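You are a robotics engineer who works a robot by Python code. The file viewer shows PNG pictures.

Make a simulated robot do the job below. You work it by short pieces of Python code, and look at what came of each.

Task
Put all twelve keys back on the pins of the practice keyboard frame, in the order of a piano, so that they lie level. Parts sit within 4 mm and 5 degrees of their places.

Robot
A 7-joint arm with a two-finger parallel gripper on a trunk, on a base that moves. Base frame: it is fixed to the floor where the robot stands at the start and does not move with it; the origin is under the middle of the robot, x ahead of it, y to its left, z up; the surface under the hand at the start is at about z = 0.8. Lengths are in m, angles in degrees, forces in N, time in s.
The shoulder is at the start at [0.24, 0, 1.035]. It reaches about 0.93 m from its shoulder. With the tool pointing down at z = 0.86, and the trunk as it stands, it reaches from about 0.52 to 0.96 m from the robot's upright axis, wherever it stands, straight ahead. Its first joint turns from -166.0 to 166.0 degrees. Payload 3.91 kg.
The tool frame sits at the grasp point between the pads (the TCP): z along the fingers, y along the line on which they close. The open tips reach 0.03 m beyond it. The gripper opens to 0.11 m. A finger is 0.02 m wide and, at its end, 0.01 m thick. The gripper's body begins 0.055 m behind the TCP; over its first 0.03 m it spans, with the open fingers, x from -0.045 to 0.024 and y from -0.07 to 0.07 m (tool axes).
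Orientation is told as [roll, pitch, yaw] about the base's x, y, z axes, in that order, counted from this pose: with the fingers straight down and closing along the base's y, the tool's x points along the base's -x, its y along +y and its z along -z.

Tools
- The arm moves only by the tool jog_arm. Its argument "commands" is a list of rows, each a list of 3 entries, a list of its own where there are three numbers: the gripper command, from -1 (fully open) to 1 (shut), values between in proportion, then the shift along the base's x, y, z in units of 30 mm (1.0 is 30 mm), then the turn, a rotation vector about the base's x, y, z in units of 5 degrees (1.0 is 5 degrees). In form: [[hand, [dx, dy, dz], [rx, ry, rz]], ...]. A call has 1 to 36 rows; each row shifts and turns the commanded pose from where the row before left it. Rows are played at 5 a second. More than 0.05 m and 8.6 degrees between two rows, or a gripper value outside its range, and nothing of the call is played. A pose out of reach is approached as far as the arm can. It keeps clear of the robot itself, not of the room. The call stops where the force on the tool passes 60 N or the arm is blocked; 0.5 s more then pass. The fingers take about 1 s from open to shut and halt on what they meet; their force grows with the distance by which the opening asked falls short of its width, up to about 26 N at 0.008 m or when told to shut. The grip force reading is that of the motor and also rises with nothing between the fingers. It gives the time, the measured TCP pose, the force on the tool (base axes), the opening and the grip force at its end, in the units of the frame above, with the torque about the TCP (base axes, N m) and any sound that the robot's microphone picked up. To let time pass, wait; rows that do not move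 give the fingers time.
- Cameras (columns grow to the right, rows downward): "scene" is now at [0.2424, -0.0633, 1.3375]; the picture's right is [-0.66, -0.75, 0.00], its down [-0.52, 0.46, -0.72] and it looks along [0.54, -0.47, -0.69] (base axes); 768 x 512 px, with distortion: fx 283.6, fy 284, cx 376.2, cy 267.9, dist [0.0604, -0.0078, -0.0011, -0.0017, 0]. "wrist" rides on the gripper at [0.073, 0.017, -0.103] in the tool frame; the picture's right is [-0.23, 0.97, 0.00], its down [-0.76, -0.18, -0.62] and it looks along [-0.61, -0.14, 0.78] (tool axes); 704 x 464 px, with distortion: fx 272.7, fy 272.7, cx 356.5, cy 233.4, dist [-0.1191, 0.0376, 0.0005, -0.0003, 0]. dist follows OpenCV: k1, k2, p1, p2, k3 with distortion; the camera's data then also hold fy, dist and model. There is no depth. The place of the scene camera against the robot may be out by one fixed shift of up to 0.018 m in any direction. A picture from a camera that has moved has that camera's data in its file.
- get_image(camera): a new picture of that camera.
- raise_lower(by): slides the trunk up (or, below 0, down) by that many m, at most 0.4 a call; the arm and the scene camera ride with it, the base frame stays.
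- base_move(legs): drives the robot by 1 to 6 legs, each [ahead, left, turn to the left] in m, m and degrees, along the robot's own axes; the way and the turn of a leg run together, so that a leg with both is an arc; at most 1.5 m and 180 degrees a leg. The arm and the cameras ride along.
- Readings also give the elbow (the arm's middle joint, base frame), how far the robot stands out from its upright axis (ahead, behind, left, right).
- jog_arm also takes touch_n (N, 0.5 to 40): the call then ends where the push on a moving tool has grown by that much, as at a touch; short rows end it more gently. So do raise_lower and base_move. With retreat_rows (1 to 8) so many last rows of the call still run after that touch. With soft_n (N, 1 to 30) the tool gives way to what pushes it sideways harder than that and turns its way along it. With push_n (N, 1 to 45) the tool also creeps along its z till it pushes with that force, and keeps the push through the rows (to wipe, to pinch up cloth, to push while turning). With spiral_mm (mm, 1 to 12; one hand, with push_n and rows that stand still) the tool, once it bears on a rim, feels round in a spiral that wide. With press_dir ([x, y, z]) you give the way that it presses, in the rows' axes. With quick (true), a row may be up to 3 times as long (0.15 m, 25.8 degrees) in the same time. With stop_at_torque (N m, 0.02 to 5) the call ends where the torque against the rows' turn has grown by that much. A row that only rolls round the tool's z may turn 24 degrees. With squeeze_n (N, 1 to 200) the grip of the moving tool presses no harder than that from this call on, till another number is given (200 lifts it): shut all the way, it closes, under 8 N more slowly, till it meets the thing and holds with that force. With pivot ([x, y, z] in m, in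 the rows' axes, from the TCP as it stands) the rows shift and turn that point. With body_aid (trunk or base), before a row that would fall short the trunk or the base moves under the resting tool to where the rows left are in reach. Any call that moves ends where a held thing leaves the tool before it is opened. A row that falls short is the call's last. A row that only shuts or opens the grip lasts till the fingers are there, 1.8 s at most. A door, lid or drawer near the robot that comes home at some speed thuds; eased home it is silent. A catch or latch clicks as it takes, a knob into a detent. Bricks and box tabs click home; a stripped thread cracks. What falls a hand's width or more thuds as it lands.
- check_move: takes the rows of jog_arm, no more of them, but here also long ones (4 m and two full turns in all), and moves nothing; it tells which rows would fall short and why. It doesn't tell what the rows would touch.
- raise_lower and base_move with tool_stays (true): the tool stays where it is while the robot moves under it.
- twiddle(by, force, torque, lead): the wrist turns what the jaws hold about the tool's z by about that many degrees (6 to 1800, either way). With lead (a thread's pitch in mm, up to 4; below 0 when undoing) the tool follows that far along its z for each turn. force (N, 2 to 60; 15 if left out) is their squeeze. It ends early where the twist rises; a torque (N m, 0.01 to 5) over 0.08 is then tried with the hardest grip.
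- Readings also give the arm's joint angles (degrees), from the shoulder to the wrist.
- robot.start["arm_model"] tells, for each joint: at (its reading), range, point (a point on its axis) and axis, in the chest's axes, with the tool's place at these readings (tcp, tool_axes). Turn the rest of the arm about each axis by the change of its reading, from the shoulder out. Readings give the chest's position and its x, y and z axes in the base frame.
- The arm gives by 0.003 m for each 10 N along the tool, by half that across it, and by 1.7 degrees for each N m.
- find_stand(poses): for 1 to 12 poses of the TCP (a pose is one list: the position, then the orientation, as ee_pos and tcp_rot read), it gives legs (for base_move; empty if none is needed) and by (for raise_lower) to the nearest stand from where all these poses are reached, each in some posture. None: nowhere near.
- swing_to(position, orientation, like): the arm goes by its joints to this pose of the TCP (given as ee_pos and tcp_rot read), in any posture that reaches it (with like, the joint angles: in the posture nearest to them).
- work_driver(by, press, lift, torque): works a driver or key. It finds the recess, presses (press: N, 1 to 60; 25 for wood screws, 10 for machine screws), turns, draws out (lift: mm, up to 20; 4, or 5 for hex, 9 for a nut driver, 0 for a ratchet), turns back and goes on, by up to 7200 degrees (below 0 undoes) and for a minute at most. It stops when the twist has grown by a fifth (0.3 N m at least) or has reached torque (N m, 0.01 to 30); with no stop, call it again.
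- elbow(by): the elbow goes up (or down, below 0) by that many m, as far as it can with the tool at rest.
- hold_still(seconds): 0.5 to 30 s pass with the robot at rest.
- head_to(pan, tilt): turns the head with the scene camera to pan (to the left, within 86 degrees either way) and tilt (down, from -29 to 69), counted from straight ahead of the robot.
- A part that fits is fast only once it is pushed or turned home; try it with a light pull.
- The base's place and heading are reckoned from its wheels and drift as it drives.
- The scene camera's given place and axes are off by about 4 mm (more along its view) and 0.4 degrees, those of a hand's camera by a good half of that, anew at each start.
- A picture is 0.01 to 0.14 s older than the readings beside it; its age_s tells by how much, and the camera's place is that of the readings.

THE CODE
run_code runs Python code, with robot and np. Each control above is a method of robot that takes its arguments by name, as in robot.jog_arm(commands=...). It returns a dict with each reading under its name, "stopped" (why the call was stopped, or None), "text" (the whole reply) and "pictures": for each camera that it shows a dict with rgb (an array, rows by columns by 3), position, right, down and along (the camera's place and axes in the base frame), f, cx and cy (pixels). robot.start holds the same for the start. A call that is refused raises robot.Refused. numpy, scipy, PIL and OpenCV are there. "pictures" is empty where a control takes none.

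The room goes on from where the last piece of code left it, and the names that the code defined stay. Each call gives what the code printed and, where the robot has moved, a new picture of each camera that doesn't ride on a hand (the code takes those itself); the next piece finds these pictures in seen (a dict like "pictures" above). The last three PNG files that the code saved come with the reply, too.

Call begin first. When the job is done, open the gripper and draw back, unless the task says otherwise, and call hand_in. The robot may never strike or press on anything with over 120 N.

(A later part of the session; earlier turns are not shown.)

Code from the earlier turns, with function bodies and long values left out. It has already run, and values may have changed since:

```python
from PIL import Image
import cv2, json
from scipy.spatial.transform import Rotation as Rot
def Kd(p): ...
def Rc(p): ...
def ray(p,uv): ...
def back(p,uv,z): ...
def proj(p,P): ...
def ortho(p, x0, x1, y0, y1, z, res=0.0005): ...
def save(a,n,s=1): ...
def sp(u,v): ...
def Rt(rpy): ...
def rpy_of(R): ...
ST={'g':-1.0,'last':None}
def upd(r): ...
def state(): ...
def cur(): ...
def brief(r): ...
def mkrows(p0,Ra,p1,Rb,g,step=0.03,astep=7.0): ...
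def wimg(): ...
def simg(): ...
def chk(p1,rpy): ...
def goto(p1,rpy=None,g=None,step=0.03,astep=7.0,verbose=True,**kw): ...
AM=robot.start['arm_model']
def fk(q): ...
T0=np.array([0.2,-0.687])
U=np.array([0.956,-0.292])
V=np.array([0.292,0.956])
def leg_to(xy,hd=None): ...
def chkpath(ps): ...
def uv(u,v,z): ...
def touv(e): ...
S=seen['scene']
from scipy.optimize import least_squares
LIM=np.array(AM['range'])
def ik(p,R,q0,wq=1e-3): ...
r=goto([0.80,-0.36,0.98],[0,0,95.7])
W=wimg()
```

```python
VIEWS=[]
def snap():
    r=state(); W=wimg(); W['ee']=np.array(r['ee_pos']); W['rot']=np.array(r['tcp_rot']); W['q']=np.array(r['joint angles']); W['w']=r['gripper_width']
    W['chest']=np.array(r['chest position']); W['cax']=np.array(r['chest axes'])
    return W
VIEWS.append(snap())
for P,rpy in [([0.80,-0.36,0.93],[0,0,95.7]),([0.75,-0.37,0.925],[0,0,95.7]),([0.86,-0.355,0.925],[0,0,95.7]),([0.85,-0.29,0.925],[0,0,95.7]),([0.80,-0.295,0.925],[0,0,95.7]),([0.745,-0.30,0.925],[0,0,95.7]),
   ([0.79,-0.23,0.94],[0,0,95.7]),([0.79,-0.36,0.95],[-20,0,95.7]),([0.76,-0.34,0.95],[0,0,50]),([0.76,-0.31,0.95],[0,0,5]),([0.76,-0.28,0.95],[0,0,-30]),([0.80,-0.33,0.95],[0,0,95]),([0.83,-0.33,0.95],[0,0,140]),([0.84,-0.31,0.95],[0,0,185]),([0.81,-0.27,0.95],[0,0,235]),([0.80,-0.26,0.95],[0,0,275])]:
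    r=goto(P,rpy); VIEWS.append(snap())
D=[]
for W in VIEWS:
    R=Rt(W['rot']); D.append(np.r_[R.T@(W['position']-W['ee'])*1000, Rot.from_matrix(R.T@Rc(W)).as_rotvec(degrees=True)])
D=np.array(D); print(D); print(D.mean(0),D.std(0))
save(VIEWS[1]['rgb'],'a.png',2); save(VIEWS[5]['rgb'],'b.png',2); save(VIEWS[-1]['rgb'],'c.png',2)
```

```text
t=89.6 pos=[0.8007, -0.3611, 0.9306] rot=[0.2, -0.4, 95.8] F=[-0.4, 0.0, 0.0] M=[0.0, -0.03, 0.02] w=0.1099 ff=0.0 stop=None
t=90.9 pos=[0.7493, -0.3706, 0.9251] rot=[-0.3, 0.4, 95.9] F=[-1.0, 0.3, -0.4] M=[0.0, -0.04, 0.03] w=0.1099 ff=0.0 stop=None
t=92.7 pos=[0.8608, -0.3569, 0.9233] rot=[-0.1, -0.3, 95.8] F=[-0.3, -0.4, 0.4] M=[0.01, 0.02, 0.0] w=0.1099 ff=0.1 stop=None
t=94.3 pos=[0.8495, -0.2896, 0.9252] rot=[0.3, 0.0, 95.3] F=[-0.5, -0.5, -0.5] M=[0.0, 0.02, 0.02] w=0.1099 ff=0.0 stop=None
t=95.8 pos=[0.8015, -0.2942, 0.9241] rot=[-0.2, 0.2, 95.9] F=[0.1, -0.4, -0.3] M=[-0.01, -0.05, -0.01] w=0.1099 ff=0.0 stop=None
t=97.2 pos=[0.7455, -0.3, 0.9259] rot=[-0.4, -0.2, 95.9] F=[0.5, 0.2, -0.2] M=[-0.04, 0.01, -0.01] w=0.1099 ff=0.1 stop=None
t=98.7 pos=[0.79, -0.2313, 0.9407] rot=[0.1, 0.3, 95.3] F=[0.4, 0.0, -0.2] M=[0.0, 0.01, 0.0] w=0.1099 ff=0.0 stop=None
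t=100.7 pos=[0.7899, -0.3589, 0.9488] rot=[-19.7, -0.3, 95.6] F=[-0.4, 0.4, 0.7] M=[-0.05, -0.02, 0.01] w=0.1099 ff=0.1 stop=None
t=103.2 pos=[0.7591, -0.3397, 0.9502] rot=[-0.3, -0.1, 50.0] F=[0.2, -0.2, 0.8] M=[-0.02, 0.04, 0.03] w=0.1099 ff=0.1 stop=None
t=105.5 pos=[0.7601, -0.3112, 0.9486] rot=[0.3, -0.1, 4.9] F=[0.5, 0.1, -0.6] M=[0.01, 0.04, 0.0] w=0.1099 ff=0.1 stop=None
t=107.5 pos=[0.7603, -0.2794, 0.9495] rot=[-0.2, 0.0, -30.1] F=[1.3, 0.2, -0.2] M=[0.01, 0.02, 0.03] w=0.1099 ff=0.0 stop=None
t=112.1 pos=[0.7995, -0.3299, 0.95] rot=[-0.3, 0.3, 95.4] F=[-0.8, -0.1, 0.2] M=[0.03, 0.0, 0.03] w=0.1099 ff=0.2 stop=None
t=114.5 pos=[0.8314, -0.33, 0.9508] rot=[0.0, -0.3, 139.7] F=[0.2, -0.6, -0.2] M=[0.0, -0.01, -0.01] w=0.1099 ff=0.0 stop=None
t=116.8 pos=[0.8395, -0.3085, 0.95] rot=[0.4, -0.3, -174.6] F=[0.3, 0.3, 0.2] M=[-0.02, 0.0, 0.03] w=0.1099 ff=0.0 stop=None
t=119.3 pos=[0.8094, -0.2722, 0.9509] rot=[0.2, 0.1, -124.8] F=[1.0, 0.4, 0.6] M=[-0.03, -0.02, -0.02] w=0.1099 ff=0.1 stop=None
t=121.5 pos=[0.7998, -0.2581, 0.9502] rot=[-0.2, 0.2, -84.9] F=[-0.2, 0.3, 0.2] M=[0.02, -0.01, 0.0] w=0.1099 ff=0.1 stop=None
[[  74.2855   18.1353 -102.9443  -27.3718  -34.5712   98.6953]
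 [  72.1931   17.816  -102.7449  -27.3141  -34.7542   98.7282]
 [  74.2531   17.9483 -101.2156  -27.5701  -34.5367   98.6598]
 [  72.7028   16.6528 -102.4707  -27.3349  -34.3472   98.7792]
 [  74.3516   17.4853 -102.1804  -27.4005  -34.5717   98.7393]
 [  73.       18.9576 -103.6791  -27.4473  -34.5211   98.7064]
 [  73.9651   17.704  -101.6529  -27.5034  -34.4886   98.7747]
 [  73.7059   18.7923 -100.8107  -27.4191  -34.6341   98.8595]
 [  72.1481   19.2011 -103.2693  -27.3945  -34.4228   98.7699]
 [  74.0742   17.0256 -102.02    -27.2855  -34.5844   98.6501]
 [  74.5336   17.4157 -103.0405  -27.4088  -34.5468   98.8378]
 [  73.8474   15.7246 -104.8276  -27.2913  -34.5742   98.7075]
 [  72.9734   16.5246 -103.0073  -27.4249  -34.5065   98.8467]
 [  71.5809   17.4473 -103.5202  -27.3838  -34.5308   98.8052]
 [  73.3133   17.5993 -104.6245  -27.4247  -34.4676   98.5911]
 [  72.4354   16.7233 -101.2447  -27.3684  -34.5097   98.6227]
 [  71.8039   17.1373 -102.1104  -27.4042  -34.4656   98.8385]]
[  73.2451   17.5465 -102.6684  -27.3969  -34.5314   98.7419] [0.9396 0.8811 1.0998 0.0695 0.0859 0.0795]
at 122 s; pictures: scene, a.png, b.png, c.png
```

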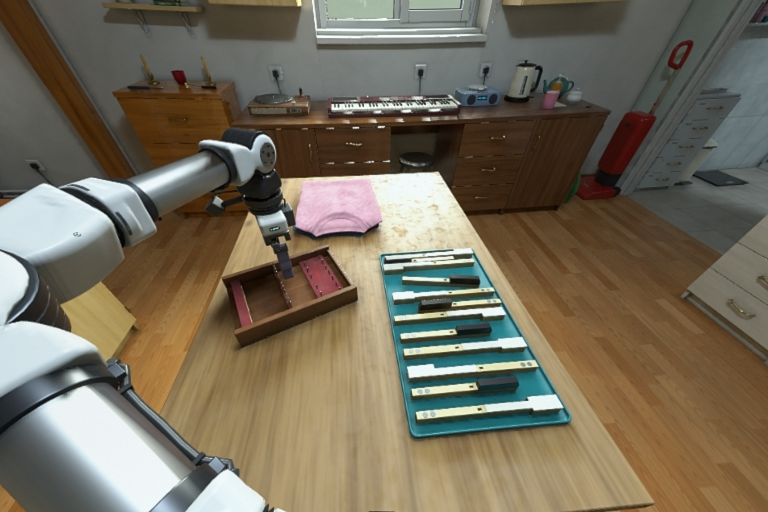

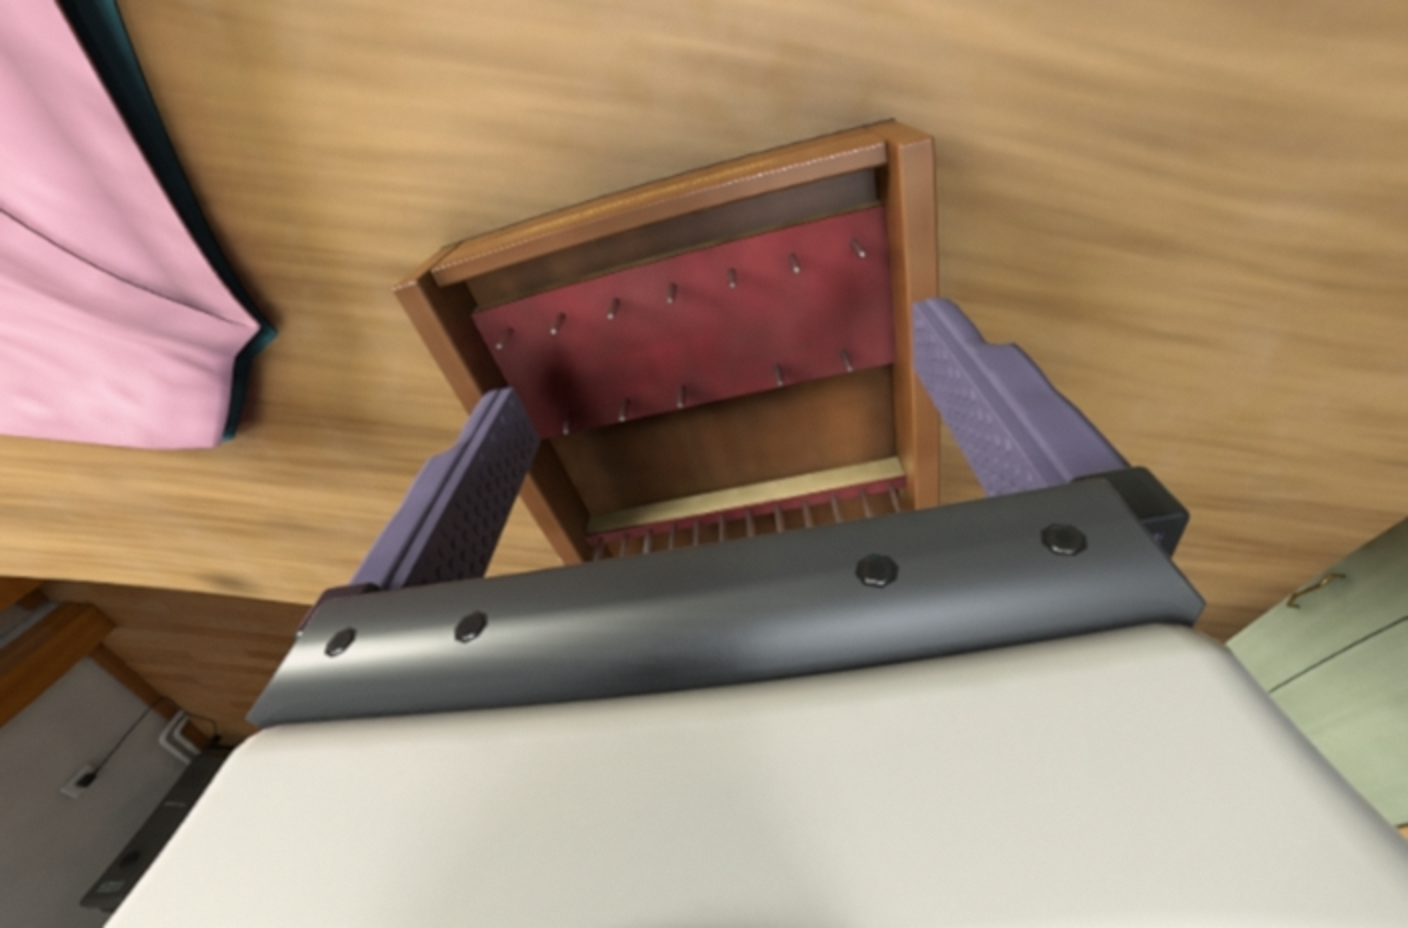

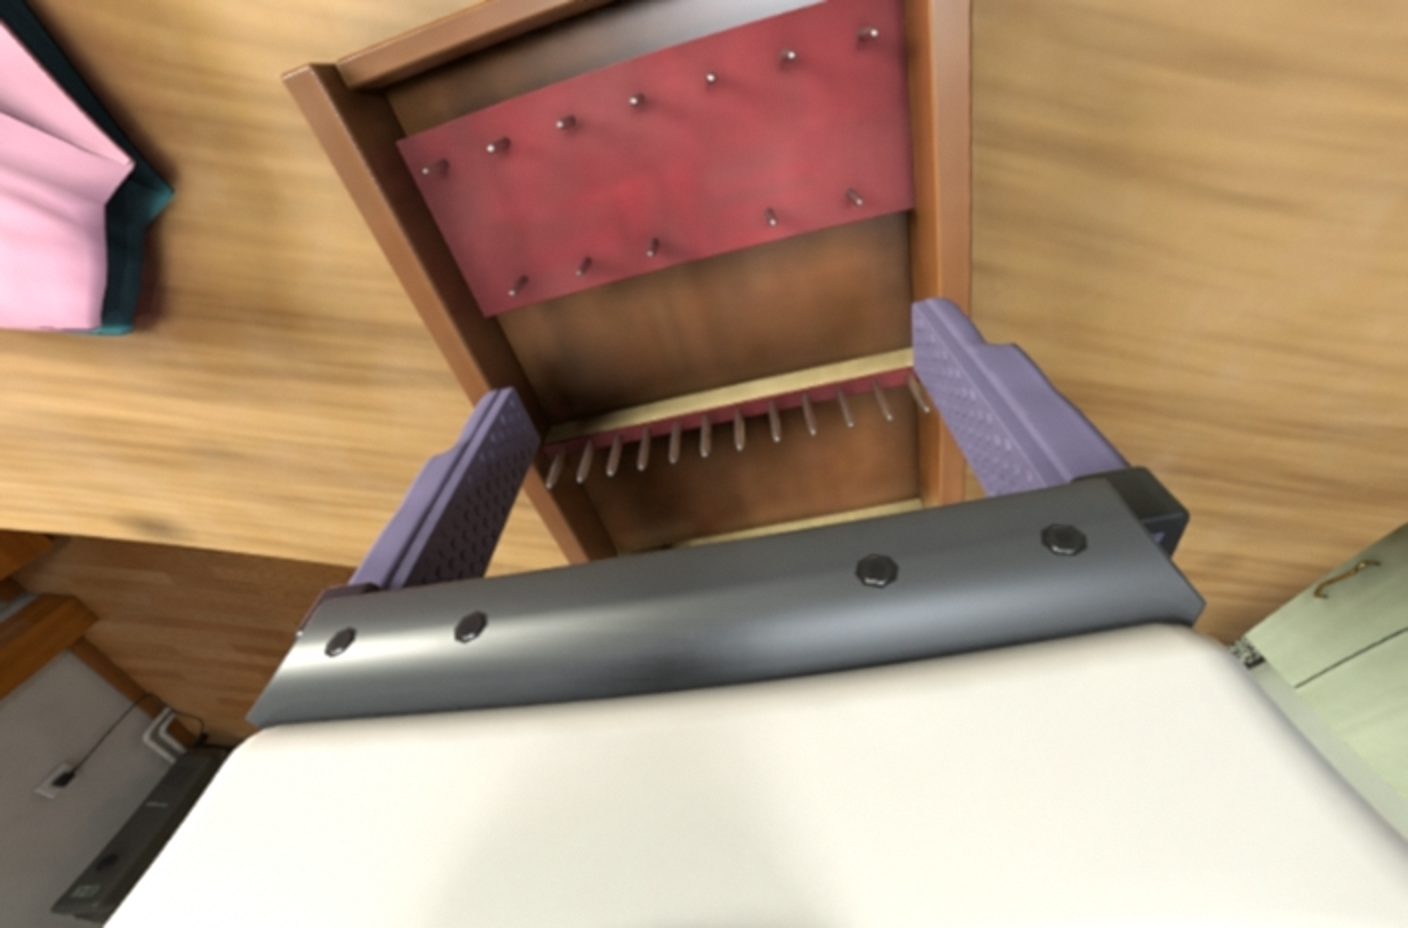

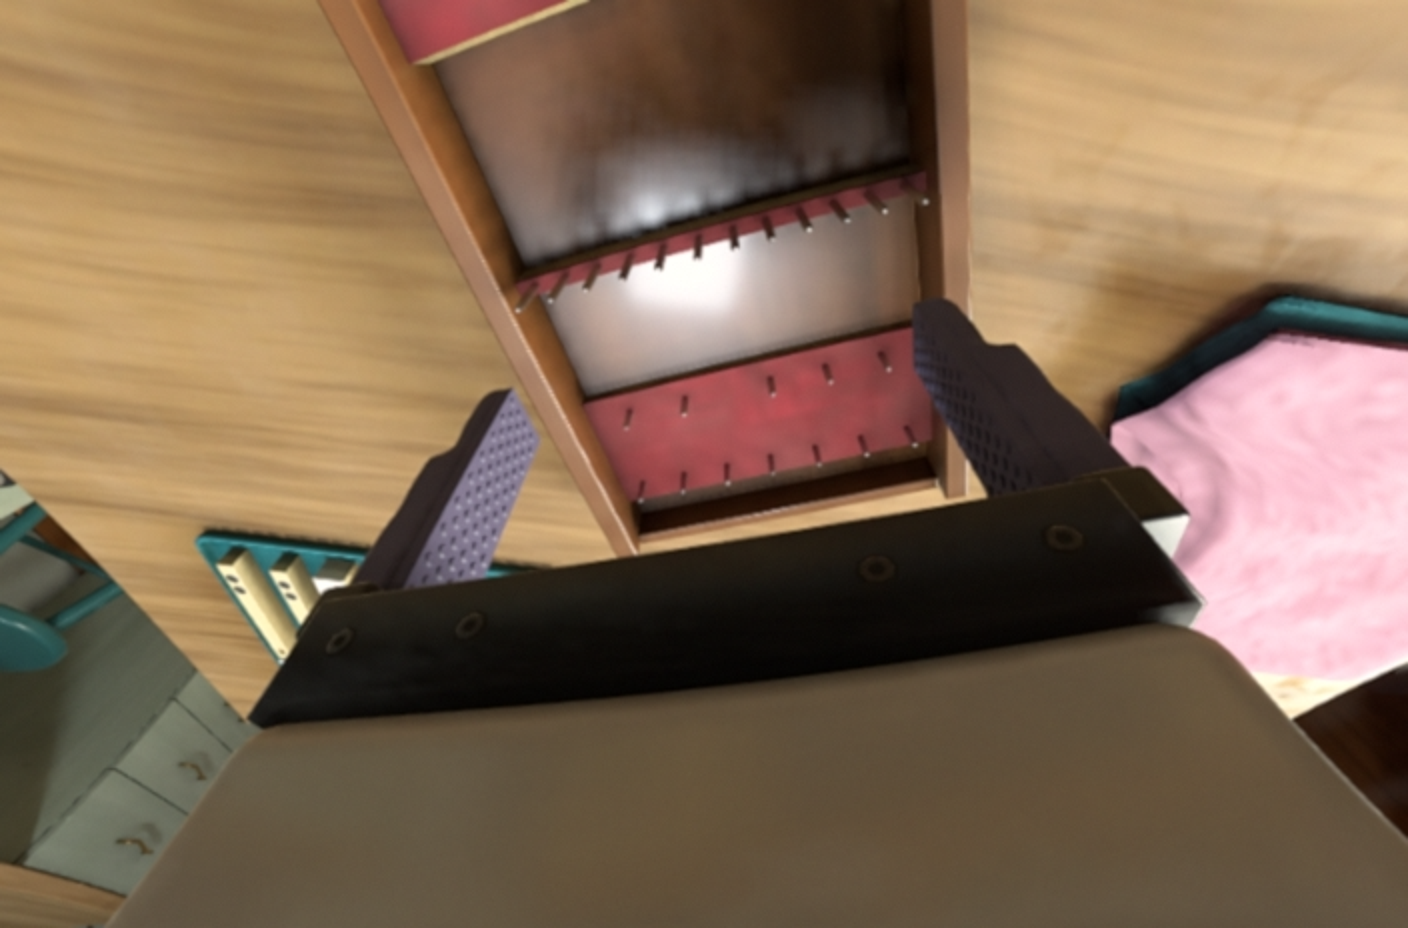

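```python
def px(l,s=2): return (np.array(l,float)+0.5)/s-0.5
b_w=px([(428,170),(492,148),(562,124),(634,101),(710,78),(790,56),(873,34)])[::-1]
b_k=px([(512,292),(581,271),(650,251),(772,221),(858,202)])[::-1]
b_b=px([(549,486),(580,480),(611,473),(641,467),(673,460),(705,454),(740,446),(777,438),(812,431),(851,424),(890,417),(927,409)])[::-1]
c_b=px([(519,309),(551,299),(587,287),(623,276),(659,265),(697,255),(734,245),(771,237),(808,228),(846,219),(884,210),(925,201)])
c_k=px([(626,426),(684,413),(772,392),(829,381),(888,368)])
c_w=px([(639,500),(683,490),(727,482),(772,471),(819,462),(868,453),(915,444)])
def tri(obs):
    A=np.zeros((3,3));b=np.zeros(3);L=[]
    for W,uv_ in obs:
        d=ray(W,uv_)[0]; d/=np.linalg.norm(d); M=np.eye(3)-np.outer(d,d); A+=M;b+=M@W['position'];L.append((M,W['position']))
    X=np.linalg.solve(A,b); return X,max(np.linalg.norm(M@(X-c)) for M,c in L)*1000
ub=np.r_[b_b,b_w,b_k]; uc=np.r_[c_b,c_w,c_k]
PIN=[]
for a,c in zip(ub,uc):
    X,e=tri([(VIEWS[5],a),(VIEWS[-1],c)]); PIN.append(X); print(X,round(e,2))
PIN=np.array(PIN)
def overlay(W,P,s=3,box=None,col=(0,255,0),rad=5):
    im=np.array(Image.fromarray(W['rgb']).resize((W['rgb'].shape[1]*s,W['rgb'].shape[0]*s),Image.BICUBIC))
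    uvs=(proj(W,P)+0.5)*s-0.5
    for u in uvs: cv2.circle(im,(int(round(u[0]*16)),int(round(u[1]*16))),rad*16,col,1,cv2.LINE_AA,4)
    if box is None:
        lo=np.clip(uvs.min(0)-40,0,None).astype(int); hi=(uvs.max(0)+40).astype(int); return im[lo[1]:hi[1],lo[0]:hi[0]]
    return im[box[1]*s:box[3]*s,box[0]*s:box[2]*s]
def mosaic(ims,cols):
    h=max(i.shape[0] for i in ims); w=max(i.shape[1] for i in ims); rows=-(-len(ims)//cols)
    M=np.zeros((h*rows,w*cols,3),np.uint8)
    for k,i in enumerate(ims): M[(k//cols)*h:(k//cols)*h+i.shape[0],(k%cols)*w:(k%cols)*w+i.shape[1]]=i
    return M
save(mosaic([overlay(VIEWS[i],PIN,rad=7) for i in (4,6,10,14)],2),'a.png')
```

```text
[ 0.7254 -0.2523  0.8572] 0.91
[ 0.7391 -0.2504  0.8575] 0.73
[ 0.7536 -0.2484  0.8566] 0.69
[ 0.768  -0.2466  0.8562] 0.33
[ 0.7817 -0.2447  0.8558] 0.44
[ 0.7961 -0.243   0.8564] 0.24
[ 0.8098 -0.2412  0.8569] 0.03
[ 0.8228 -0.24    0.8572] 0.06
[ 0.8359 -0.2385  0.8577] 0.09
[ 0.8488 -0.237   0.8577] 0.12
[ 0.862  -0.2354  0.8582] 0.11
[ 0.8758 -0.234   0.8583] 0.04
[ 0.7439 -0.3703  0.8373] 0.04
[ 0.768  -0.3674  0.8365] 0.16
[ 0.7917 -0.3646  0.8372] 0.04
[ 0.8153 -0.3616  0.836 ] 0.12
[ 0.839  -0.3587  0.8364] 0.15
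[ 0.8631 -0.3558  0.8371] 0.41
[ 0.8864 -0.3531  0.8374] 0.4
[ 0.748  -0.3237  0.8368] 0.3
[ 0.7768 -0.3205  0.8365] 0.25
[ 0.819  -0.3155  0.8358] 0.22
[ 0.8447 -0.3124  0.8371] 0.05
[ 0.8713 -0.3088  0.8378] 0.23
at 122 s; pictures: a.png
```

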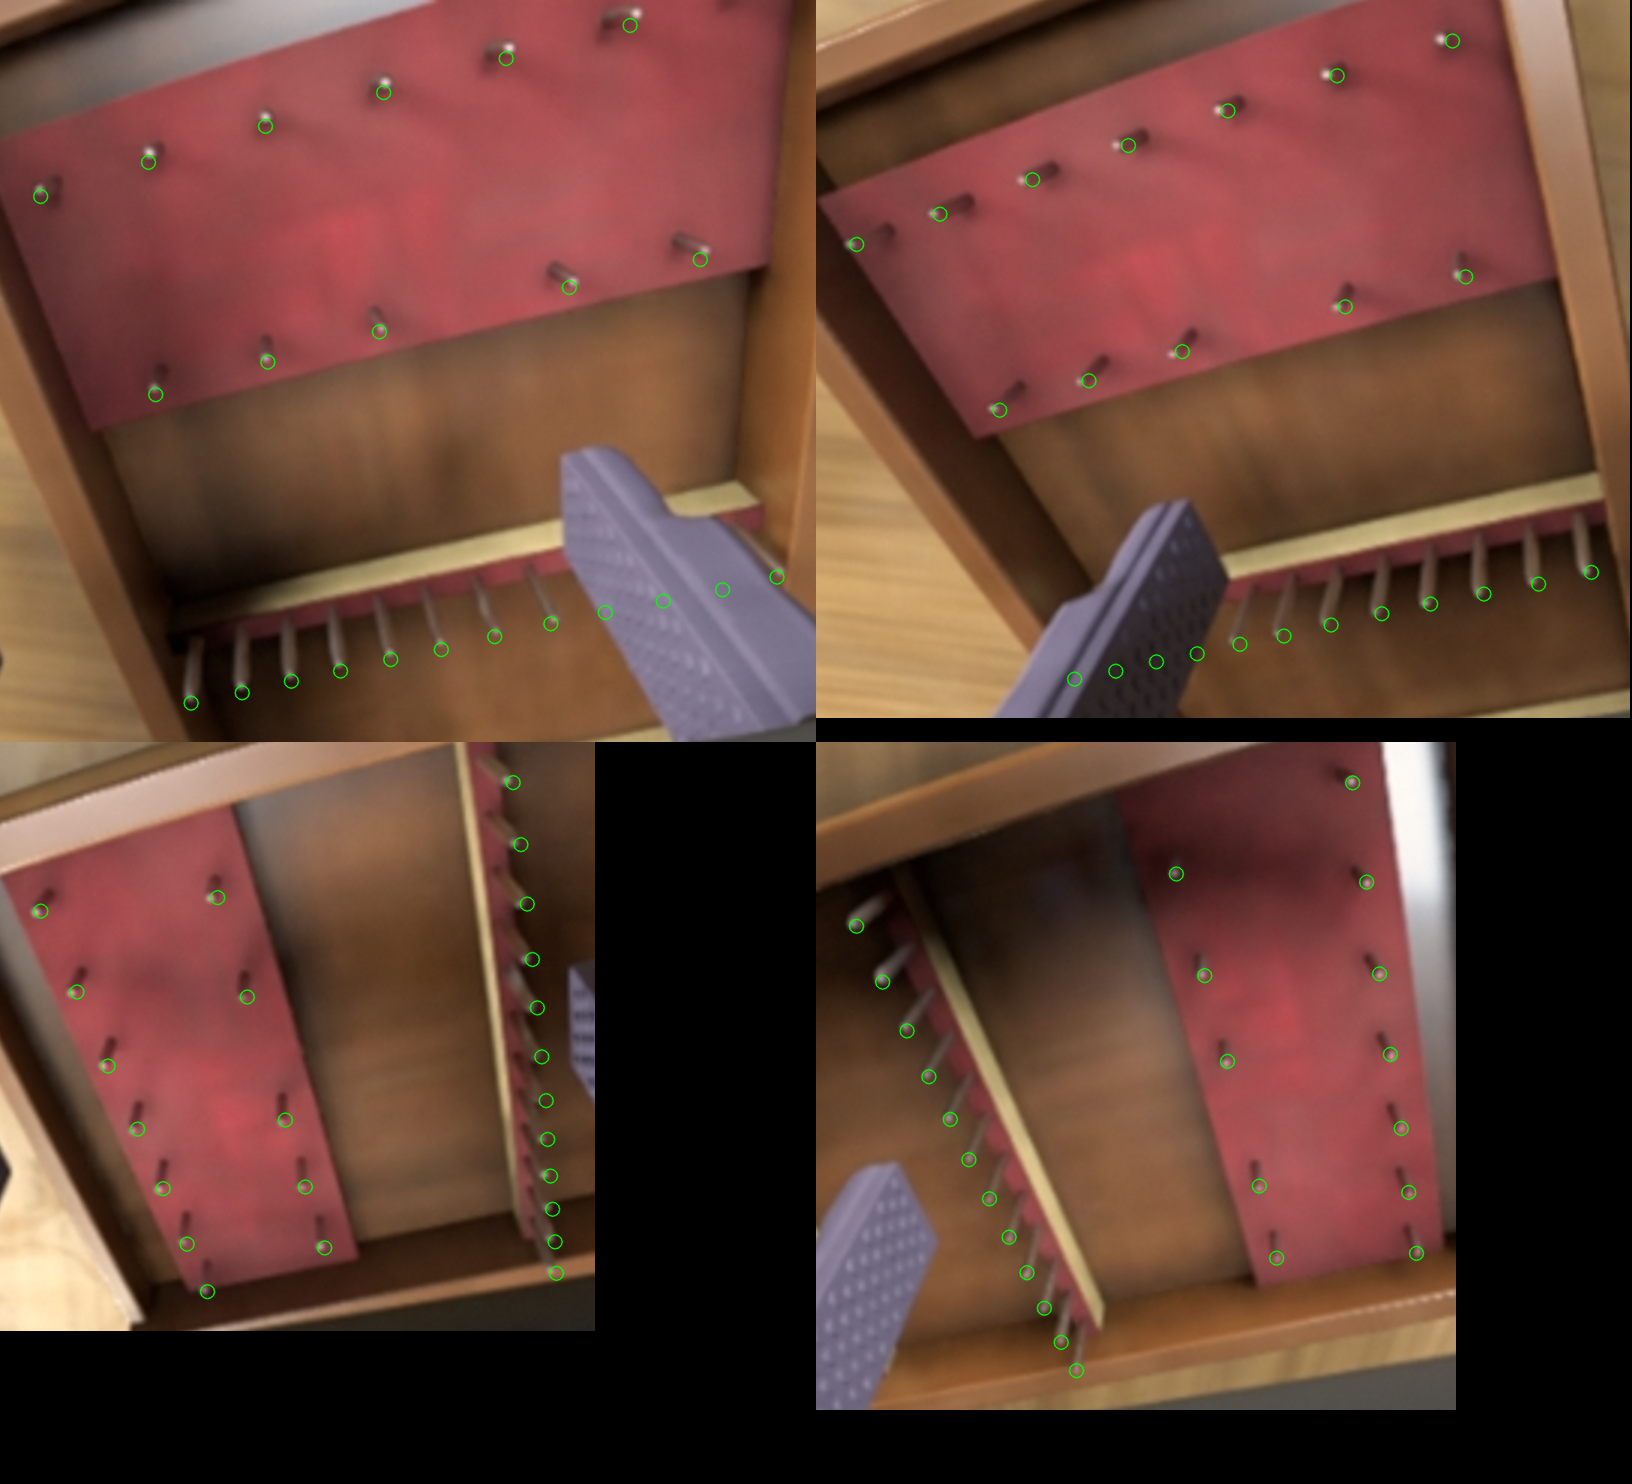

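```python
from scipy.ndimage import gaussian_filter, map_coordinates
# mask of gripper in wrist picture (open fingers)
def gmask():
    m=np.zeros((464,704),np.uint8)
    poly=np.array([(0,464),(50,450),(120,360),(150,305),(175,285),(210,225),(247,190),(260,192),(273,220),(250,285),(480,245),(453,185),(454,148),(478,146),(515,172),(560,225),(598,255),(610,310),(704,410),(704,464)])
    cv2.fillPoly(m,[poly],1); return m>0
GM=gmask()
def resp(W):
    g=W['rgb'][...,1:].astype(float).mean(2); return gaussian_filter(g,0.7)-gaussian_filter(g,2.0)
def peak(Rm,u,rad=2.0):
    g=np.arange(-rad,rad+.01,0.1); X,Y=np.meshgrid(g,g)
    x0,y0=int(u[0])-8,int(u[1])-8
    if x0<0 or y0<0: 
        v=map_coordinates(Rm,[u[1]+Y,u[0]+X],order=1)
    else: v=map_coordinates(Rm[y0:y0+17,x0:x0+17],[u[1]+Y-y0,u[0]+X-x0],order=3)
    i=np.unravel_index(v.argmax(),v.shape)
    edge=min(i[0],i[1],len(g)-1-i[0],len(g)-1-i[1])==0
    return u+[X[i],Y[i]],v[i],edge
def detect(W,P,gs=5,rad=2.0,thr=4):
    Rm=resp(W); u=proj(W,P); ok=[]
    for k,a in enumerate(u):
        ok.append(6<a[0]<697 and 6<a[1]<457 and not GM[int(a[1]),int(a[0])])
    ok=np.array(ok); 
    if ok.sum()<4: return {}
    g=np.arange(-gs,gs+.01,0.5); best=max(((np.clip(map_coordinates(Rm,[u[ok,1]+dy,u[ok,0]+dx],order=1),-5,20).sum(),dx,dy) for dx in g for dy in g))
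    out={}
    for k in np.where(ok)[0]:
        a,v,e=peak(Rm,u[k]+best[1:],rad)
        if not e and v>thr: out[k]=a
    return out
OBS=[detect(W,PIN) for W in VIEWS]
print([len(o) for o in OBS])
def withpose(W,d):
    V_=dict(W); R=Rot.from_rotvec(d[3:],degrees=True).as_matrix()@Rc(W)
    V_['position']=W['position']+d[:3]/1000; V_['right'],V_['down'],V_['along']=R.T; return V_
def ba_res(x):
    P=PIN+x[:72].reshape(24,3)/1000; he=x[72:78]; out=[]
    for i,(W,o) in enumerate(zip(VIEWS,OBS)):
        d=x[78+6*i:84+6*i]; R=Rt(W['rot'])
        V_=withpose(W,d+np.r_[R@he[:3],R@he[3:]]); ks=list(o)
        if ks: out.append(((proj(V_,P[ks])-np.array([o[k] for k in ks]))/0.3).ravel())
        out.append(d/np.array([1,1,1,.1,.1,.1]))
    out.append(he/np.array([2.5,2.5,2.5,.25,.25,.25]))
    return np.concatenate(out)
s=least_squares(ba_res,np.zeros(78+6*len(VIEWS)),loss='soft_l1',f_scale=1.5,max_nfev=60)
x=s.x; P1=PIN+x[:72].reshape(24,3)/1000; print('he',x[72:78]); dd=x[78:].reshape(-1,6)
print(np.c_[dd,[np.r_[Rt(W['rot'])@(D[i,:3]-D[:,:3].mean(0))] for i,W in enumerate(VIEWS)]].round(2))
print(P1); print(np.median(np.abs(s.fun))*0.3)
```

```text
[24, 12, 10, 10, 19, 23, 20, 15, 17, 18, 23, 19, 24, 20, 24, 23, 22]
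he [-0.1768  1.1546 -0.1958  0.2019 -0.3102 -0.027 ]
[[-0.36  0.61  0.36  0.04 -0.02  0.06 -0.48 -1.09  0.28]
 [-0.21 -1.43 -0.09 -0.03  0.03 -0.01 -0.37  1.02  0.08]
 [ 0.83  0.28  0.15 -0.01 -0.02 -0.04 -0.29 -1.05 -1.45]
 [-0.88  0.32 -0.09 -0.01  0.03  0.    0.84  0.63 -0.19]
 [ 0.32  0.77  0.02  0.03 -0.    0.01  0.16 -1.1  -0.49]
 [ 0.94 -0.41 -0.88  0.    0.    0.03 -1.43  0.1   1.01]
 [-0.12 -0.14  0.34 -0.   -0.03  0.02 -0.08 -0.73 -1.02]
 [ 0.04  0.24  0.65 -0.03 -0.02  0.02 -1.2  -0.58 -1.85]
 [-0.06 -0.94  0.42  0.   -0.03 -0.   -1.86  0.92  0.01]
 [ 0.06  0.15  0.38 -0.01  0.   -0.02 -0.13 -0.97 -0.65]
 [ 0.76  0.09  0.13  0.04 -0.    0.02 -1.27 -0.24  0.37]
 [ 0.34  0.64 -0.89  0.05  0.    0.01 -1.43 -1.27  2.16]
 [-0.27 -0.36  0.49  0.03 -0.01  0.01  0.99  0.37  0.34]
 [ 0.01 -0.55 -0.43 -0.03 -0.03  0.05 -1.2   1.15  0.86]
 [-0.64 -0.12 -1.18  0.03  0.07 -0.07  0.08 -0.04  1.96]
 [-0.03  0.45  0.29 -0.01 -0.03 -0.08 -1.14 -0.19 -1.43]
 [-0.62  0.01 -0.05 -0.05  0.04 -0.01 -0.28 -1.47 -0.56]]
[[ 0.7262 -0.2535  0.8601]
 [ 0.7398 -0.2518  0.86  ]
 [ 0.754  -0.2501  0.8601]
 [ 0.7681 -0.2484  0.8604]
 [ 0.7818 -0.2467  0.86  ]
 [ 0.7963 -0.2449  0.8601]
 [ 0.8099 -0.2433  0.8603]
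 [ 0.8229 -0.2416  0.86  ]
 [ 0.8358 -0.2399  0.8601]
 [ 0.8488 -0.2384  0.86  ]
 [ 0.8616 -0.2367  0.8601]
 [ 0.8752 -0.235   0.8601]
 [ 0.7452 -0.37    0.8413]
 [ 0.7685 -0.3671  0.8414]
 [ 0.7919 -0.3642  0.8414]
 [ 0.8152 -0.3613  0.8414]
 [ 0.8385 -0.3584  0.8415]
 [ 0.8618 -0.3555  0.8414]
 [ 0.885  -0.3526  0.8413]
 [ 0.7489 -0.3243  0.8413]
 [ 0.7772 -0.3208  0.8414]
 [ 0.8189 -0.3156  0.8415]
 [ 0.8447 -0.3124  0.8414]
 [ 0.8704 -0.3092  0.8415]]
0.09070547019037178
at 122 s; pictures: none, as the robot has not moved
```

```python
HE=x[72:78].copy(); Dm=D.mean(0); PIN=P1.copy()
RTC0=Rot.from_rotvec(Dm[3:],degrees=True).as_matrix(); PTC0=Dm[:3]/1000   # nominal cam in tool
RTC=Rot.from_rotvec(HE[3:],degrees=True).as_matrix()@RTC0; PTC=PTC0+HE[:3]/1000
def corr(W,d=np.zeros(6)):
    R=Rc(W)@RTC0.T; return withpose(W,d+np.r_[R@HE[:3],R@HE[3:]])
CV=[corr(W,dd[i]) for i,W in enumerate(VIEWS)]
angs=[np.degrees(np.arctan(np.polyfit(PIN[s_,0],PIN[s_,1],1)[0])) for s_ in (slice(0,12),slice(12,19),slice(19,24))]; print(angs)
TH=np.mean(angs[:2]); A_=np.array([np.cos(np.radians(TH)),np.sin(np.radians(TH)),0]); B_=np.array([-A_[1],A_[0],0]); Z_=np.array([0,0,1.])
FO=PIN[:12].mean(0); FO[2]=0; FO=FO+A_*((PIN[12:19].mean(0)-FO)@A_)
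RF=np.stack([A_,B_,Z_],1)
def tof(P): return (np.array(P)-FO)@RF*1000
def fromf(p): return FO+np.array(p)@RF.T/1000
print(FO,TH); print(tof(PIN).round(2))
def orthoF(W,a0,a1,b0,b1,z,res=0.25):
    a=np.arange(a0,a1,res); b=np.arange(b1,b0,-res); Bm,Am=np.meshgrid(b,a,indexing='ij')
    u=proj(W,fromf(np.c_[Am.ravel(),Bm.ravel(),np.full(Am.size,z)])).reshape(Am.shape+(2,)).astype(np.float32)
    return cv2.remap(W['rgb'],u[...,0],u[...,1],cv2.INTER_CUBIC)
TV=[]
r=goto([0.70,-0.45,0.97],[0,0,180]); r=goto(uv(0.53,0.19,0.94),[0,0,73]); TV.append(snap())
save(TV[-1]['rgb'],'w.png',2)
```

```text
[np.float64(7.059374072639591), np.float64(7.083898342770881), np.float64(7.108523255049691)]
[ 0.8007 -0.2443  0.    ] 7.071636207705236
[[ -75.07    0.08  860.05]
 [ -61.31    0.11  860.02]
 [ -47.      0.02  860.11]
 [ -32.83   -0.08  860.37]
 [ -19.01   -0.01  860.03]
 [  -4.45   -0.04  860.11]
 [   9.31   -0.12  860.26]
 [  22.37   -0.08  860.01]
 [  35.38    0.04  860.13]
 [  48.46   -0.01  860.  ]
 [  61.37    0.04  860.07]
 [  75.07    0.05  860.09]
 [ -70.49 -117.87  841.31]
 [ -47.03 -117.84  841.41]
 [ -23.44 -117.87  841.41]
 [   0.08 -117.86  841.4 ]
 [  23.48 -117.85  841.54]
 [  46.99 -117.84  841.45]
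 [  70.41 -117.84  841.34]
 [ -61.24  -73.04  841.35]
 [ -32.73  -72.98  841.42]
 [   9.28  -72.96  841.54]
 [  35.32  -72.99  841.41]
 [  61.27  -72.94  841.46]]
t=125.3 pos=[0.6998, -0.4518, 0.9692] rot=[-0.2, 0.1, -179.9] F=[-0.7, -0.2, -0.4] M=[0.01, 0.01, -0.02] w=0.1099 ff=0.0 stop=None
t=128.8 pos=[0.7635, -0.6593, 0.9401] rot=[0.3, -0.4, 72.6] F=[0.3, 0.0, 0.0] M=[0.0, -0.01, -0.01] w=0.1099 ff=0.1 stop=None
at 129 s; pictures: scene, w.png
```

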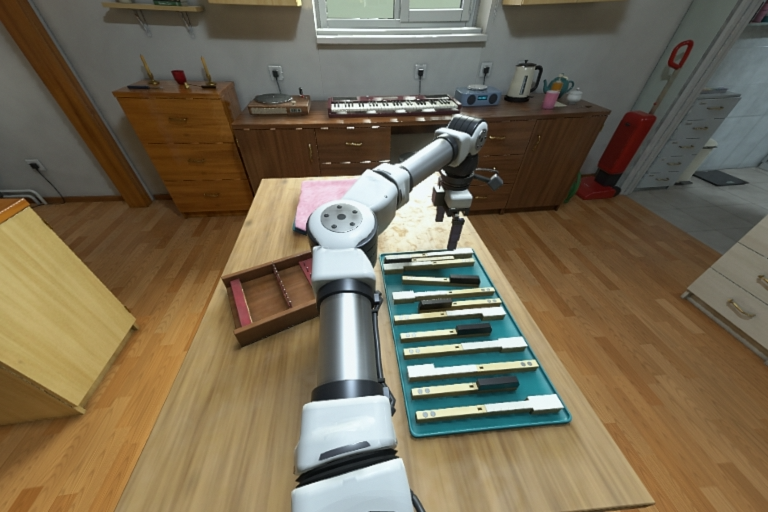

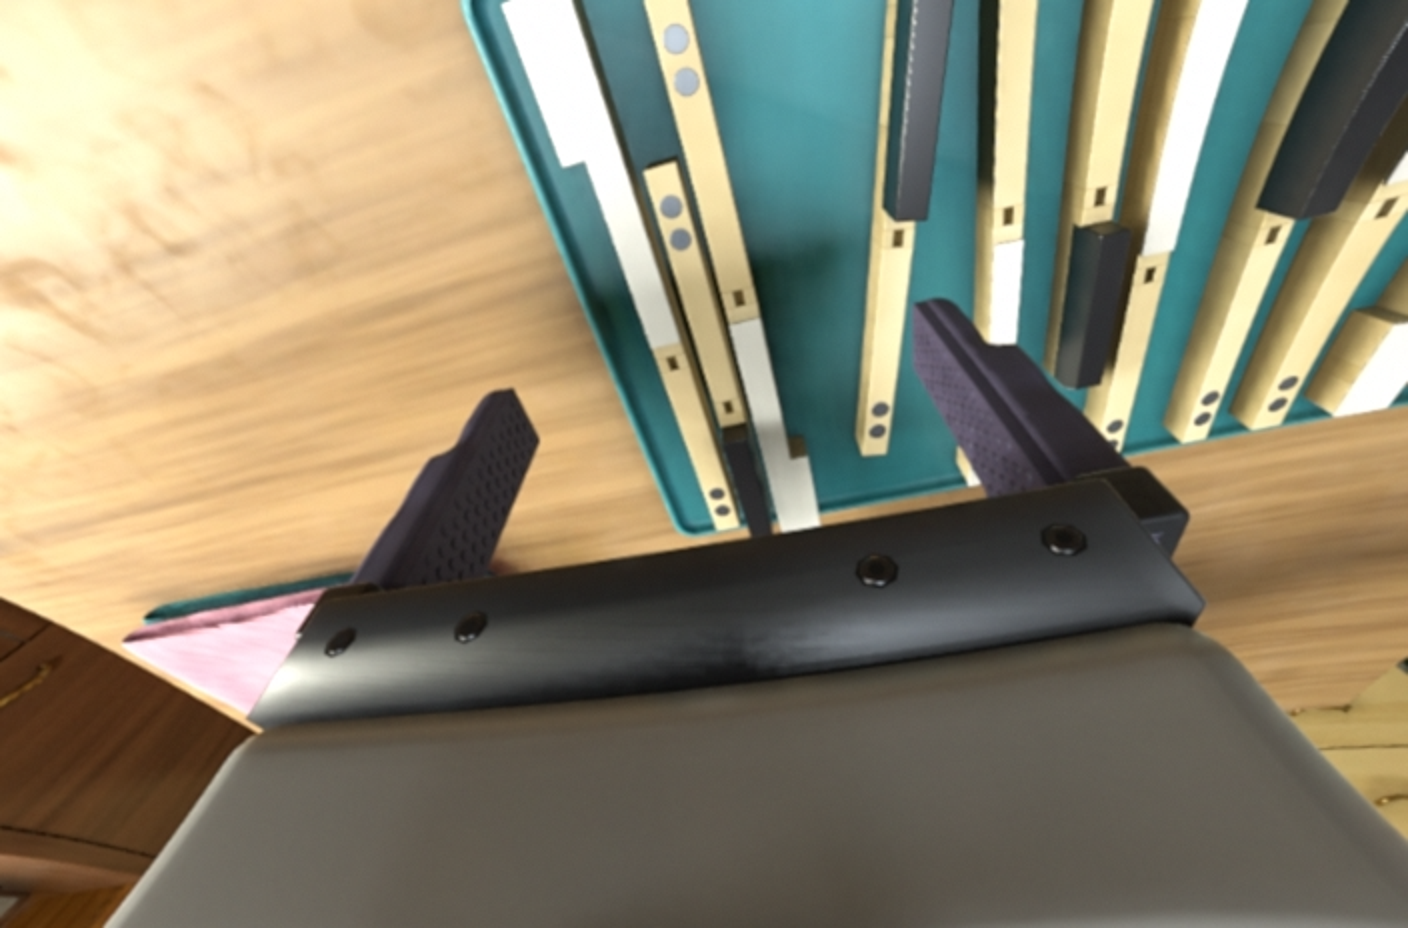

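```python
for u_,v_ in [(0.53,0.11),(0.53,0.27),(0.44,0.27),(0.44,0.11),(0.35,0.11),(0.35,0.27),(0.26,0.27),(0.26,0.11),(0.17,0.11),(0.17,0.24)]:
    r=goto(uv(u_,v_,0.90),[0,0,73],verbose=False); TV.append(snap())
    print(u_,v_,brief(r))
def orthoT(W,u0,u1,v0,v1,z,res=0.00025):
    # right=+u, up=+v
    a=np.arange(u0,u1,res); b=np.arange(v1,v0,-res); Bm,Am=np.meshgrid(b,a,indexing='ij')
    P=np.c_[T0+Am.reshape(-1,1)*U+Bm.reshape(-1,1)*V,np.full(Am.size,z)]
    u=proj(W,P).reshape(Am.shape+(2,)).astype(np.float32)
    return cv2.remap(W['rgb'],u[...,0],u[...,1],cv2.INTER_CUBIC)
save(mosaic([TV[i]['rgb'][:330] for i in (1,2,4,3,5,6,8,7,9,10)],2),'a.png',1.2)
```

```text
0.53 0.11 t=130.7 pos=[0.7384, -0.7385, 0.9001] rot=[-0.2, 0.0, 73.4] F=[0.2, -0.6, 0.4] M=[0.04, -0.05, 0.05] w=0.1099 ff=0.0 stop=None
0.53 0.27 t=132.9 pos=[0.7842, -0.5838, 0.9007] rot=[0.2, 0.1, 72.8] F=[-0.5, -1.1, -0.1] M=[0.0, -0.01, -0.01] w=0.1099 ff=0.1 stop=None
0.44 0.27 t=134.5 pos=[0.7008, -0.556, 0.8988] rot=[-0.2, 0.0, 72.9] F=[0.3, -0.7, 0.9] M=[0.0, 0.02, -0.02] w=0.1099 ff=0.0 stop=None
0.44 0.11 t=136.6 pos=[0.6511, -0.7104, 0.9012] rot=[0.0, 0.0, 73.4] F=[-0.5, 0.3, 0.4] M=[0.02, 0.0, 0.0] w=0.1099 ff=0.1 stop=None
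0.35 0.11 t=138.2 pos=[0.5671, -0.6836, 0.8978] rot=[-0.1, 0.1, 73.5] F=[0.2, -0.2, -0.5] M=[-0.01, -0.01, -0.04] w=0.1099 ff=0.0 stop=None
0.35 0.27 t=140.4 pos=[0.6123, -0.5306, 0.9013] rot=[-0.2, 0.2, 72.7] F=[0.2, 0.0, -0.4] M=[0.01, 0.02, -0.02] w=0.1099 ff=0.1 stop=None
0.26 0.27 t=142.1 pos=[0.5277, -0.504, 0.9011] rot=[0.1, -0.5, 72.8] F=[0.0, 0.4, -0.7] M=[0.0, 0.01, 0.0] w=0.1099 ff=0.1 stop=None
0.26 0.11 t=144.2 pos=[0.4813, -0.6594, 0.8992] rot=[0.0, 0.1, 73.4] F=[0.6, -1.1, -0.2] M=[-0.01, 0.0, 0.02] w=0.1099 ff=0.1 stop=None
0.17 0.11 t=146.0 pos=[0.3946, -0.6305, 0.9017] rot=[0.1, -0.2, 72.9] F=[0.2, 0.1, -0.5] M=[-0.01, 0.02, 0.02] w=0.1099 ff=0.1 stop=None
0.17 0.24 t=148.0 pos=[0.4342, -0.5077, 0.899] rot=[0.2, 0.3, 72.8] F=[-0.2, 0.5, -0.5] M=[0.0, -0.04, 0.01] w=0.1099 ff=0.1 stop=None
at 149 s; pictures: scene, a.png
```

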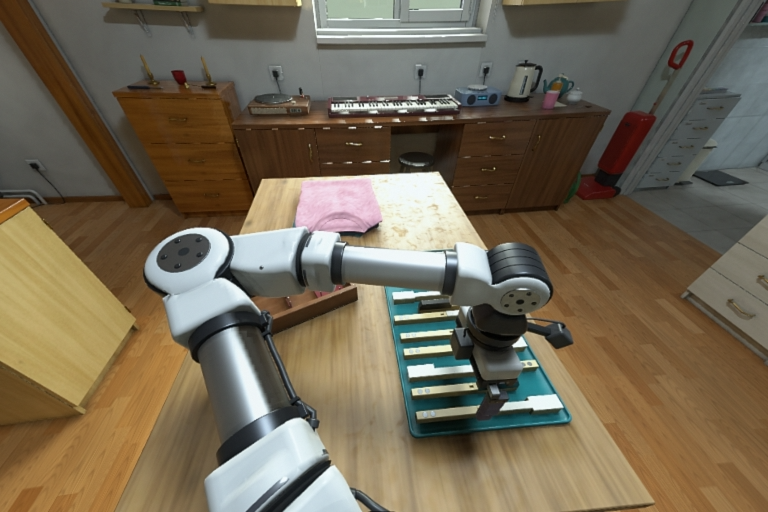

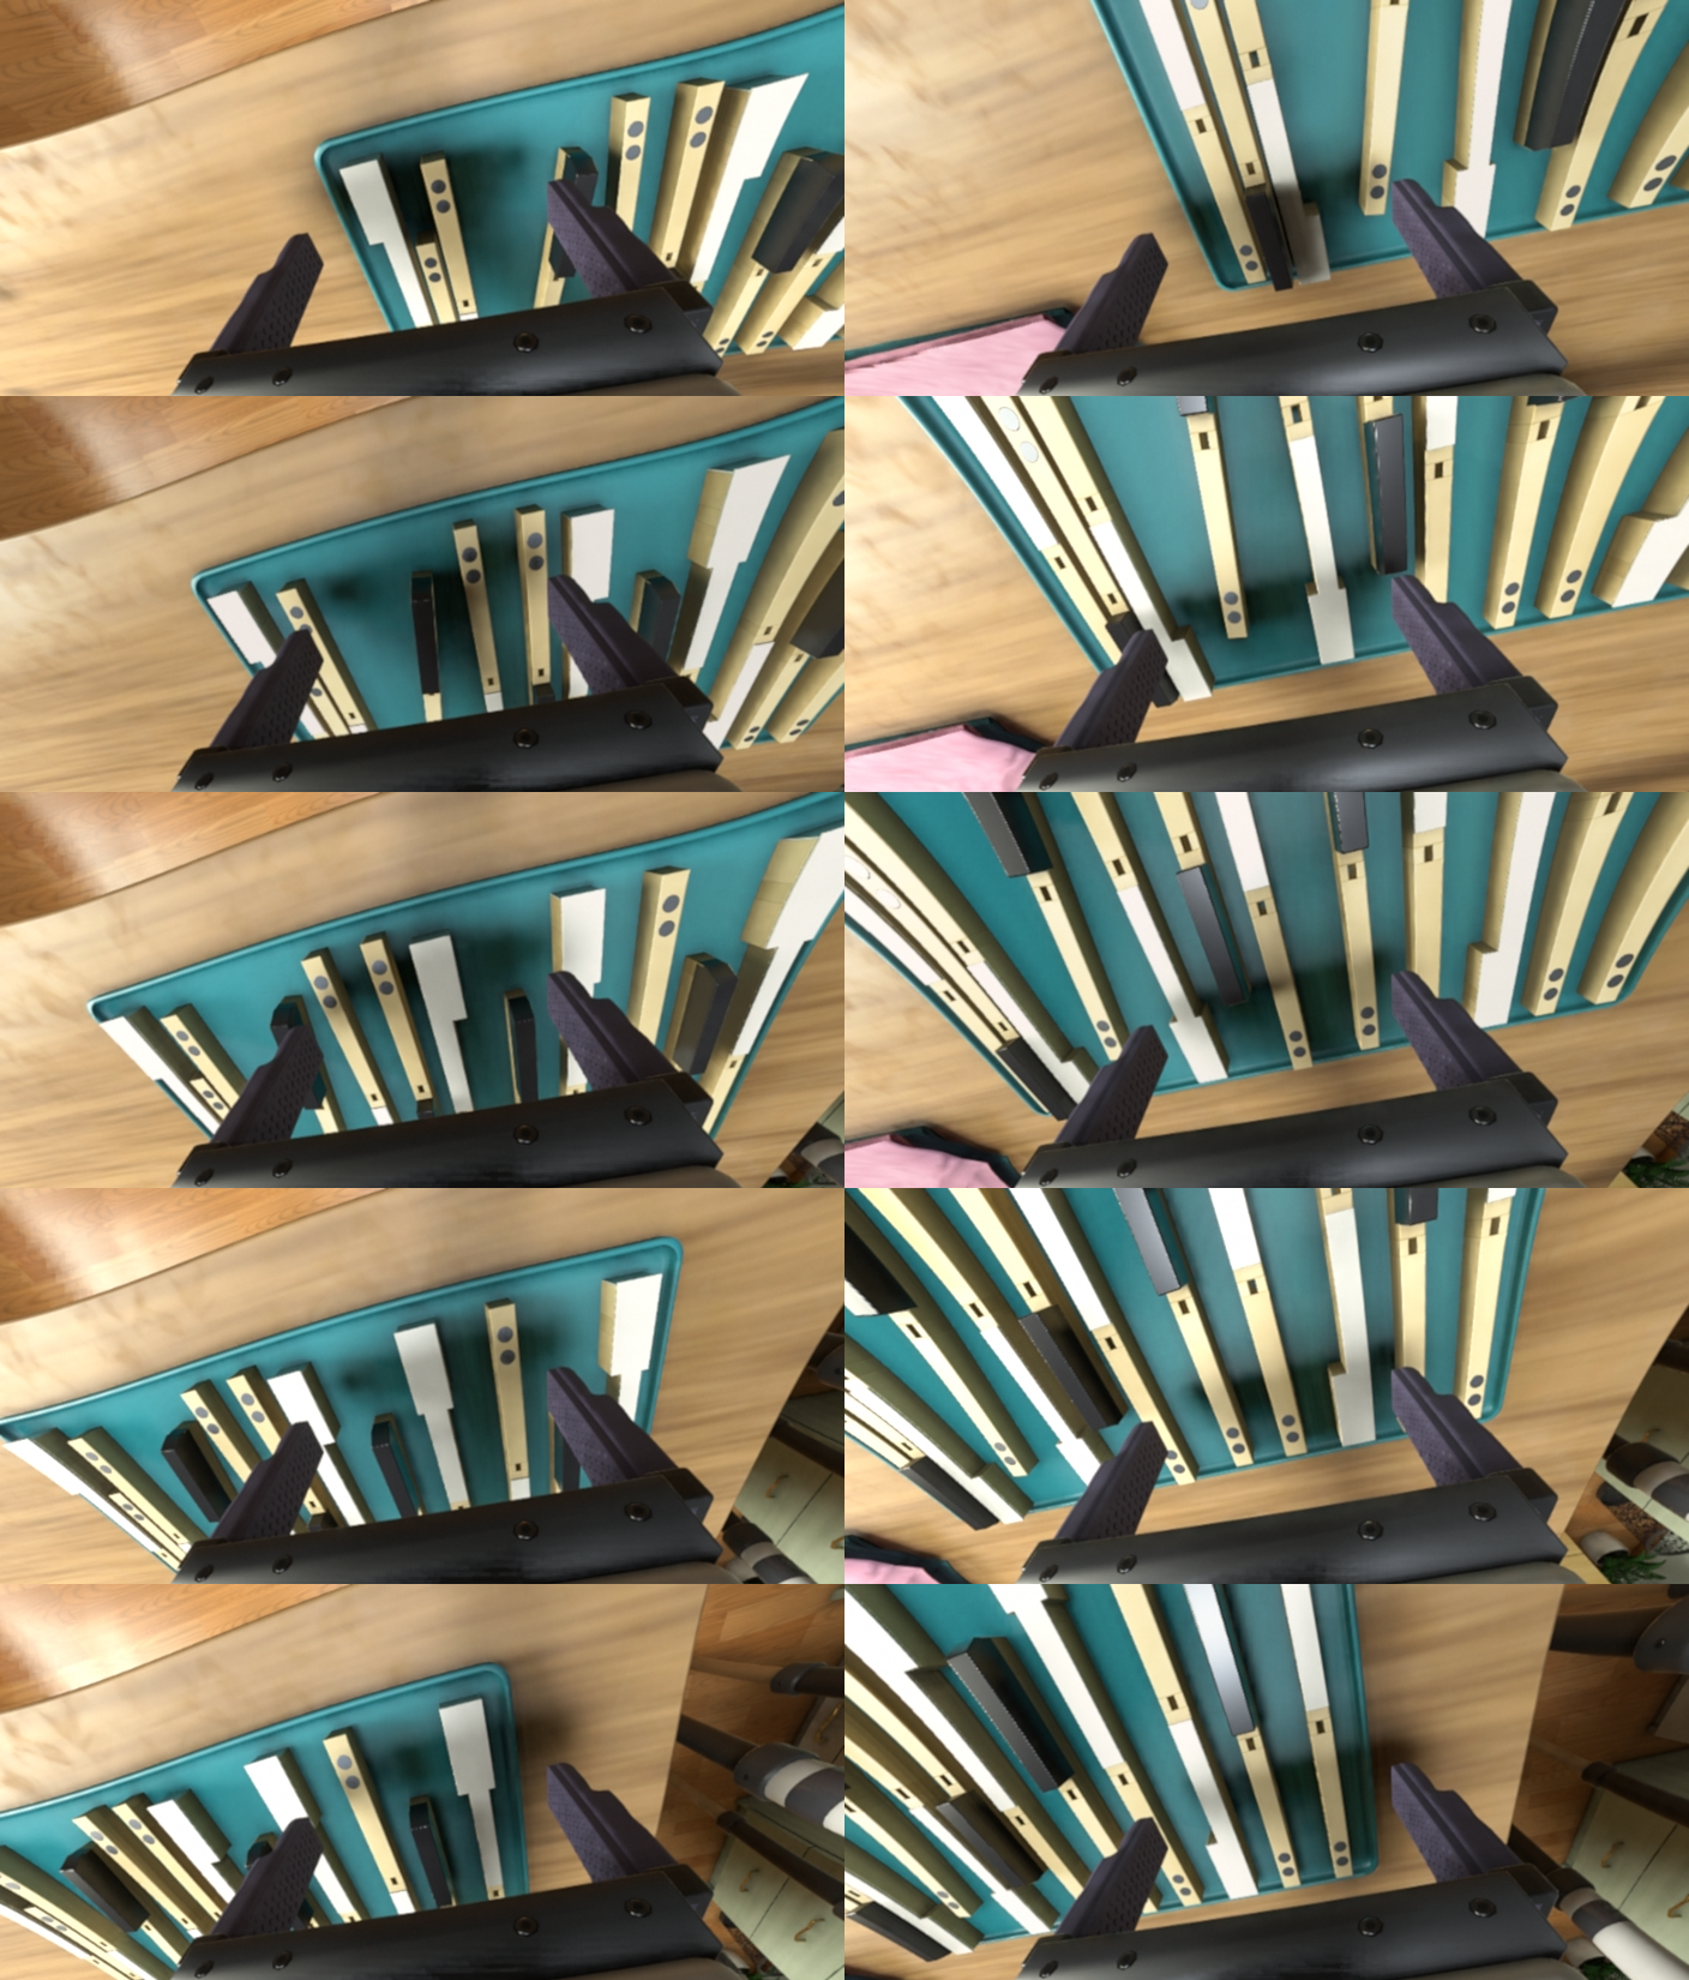

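```python
def best(W):
    # fuse camera pose with the TCP reading, apply mount correction
    Rtool=Rc(W)@RTC0.T
    d=(W['ee']+Rtool@PTC0-W['position'])*1000*0.28
    return corr(W,np.r_[d,0,0,0])
TC=[best(W) for W in TV]
def mp(u,v,col,row): return np.array([(u+.5)/1.2-.5-704*col,(v+.5)/1.2-.5-330*row])
# holes seen in several views
for obs in [[(6,mp(1428,852,1,2)),(7,mp(1251,1286,1,3)),(10,mp(1123,1779,1,4))],[(6,mp(1352,871,1,2)),(7,mp(1184,1306,1,3)),(10,mp(1072,1794,1,4)),(3,mp(1543,429,1,1))],[(2,mp(1201,125,1,0)),(3,mp(1060,562,1,1)),(0,px((672,362)))]]:
    print(tri([(TC[i],u) for i,u in obs]))
print('black top corner',tri([(TC[6],mp(1338,849,1,2)),(TC[7],mp(1163,1294,1,3))]))
```

```text
(array([ 0.5129, -0.549 ,  0.8203]), np.float64(0.48846376550943316))
(array([ 0.5493, -0.5592,  0.8191]), np.float64(0.8586335601665959))
(array([ 0.7996, -0.6313,  0.8202]), np.float64(0.32000674225371656))
black top corner (array([ 0.5522, -0.5705,  0.8246]), np.float64(1.1502788289377512))
at 149 s; pictures: none, as the robot has not moved
```

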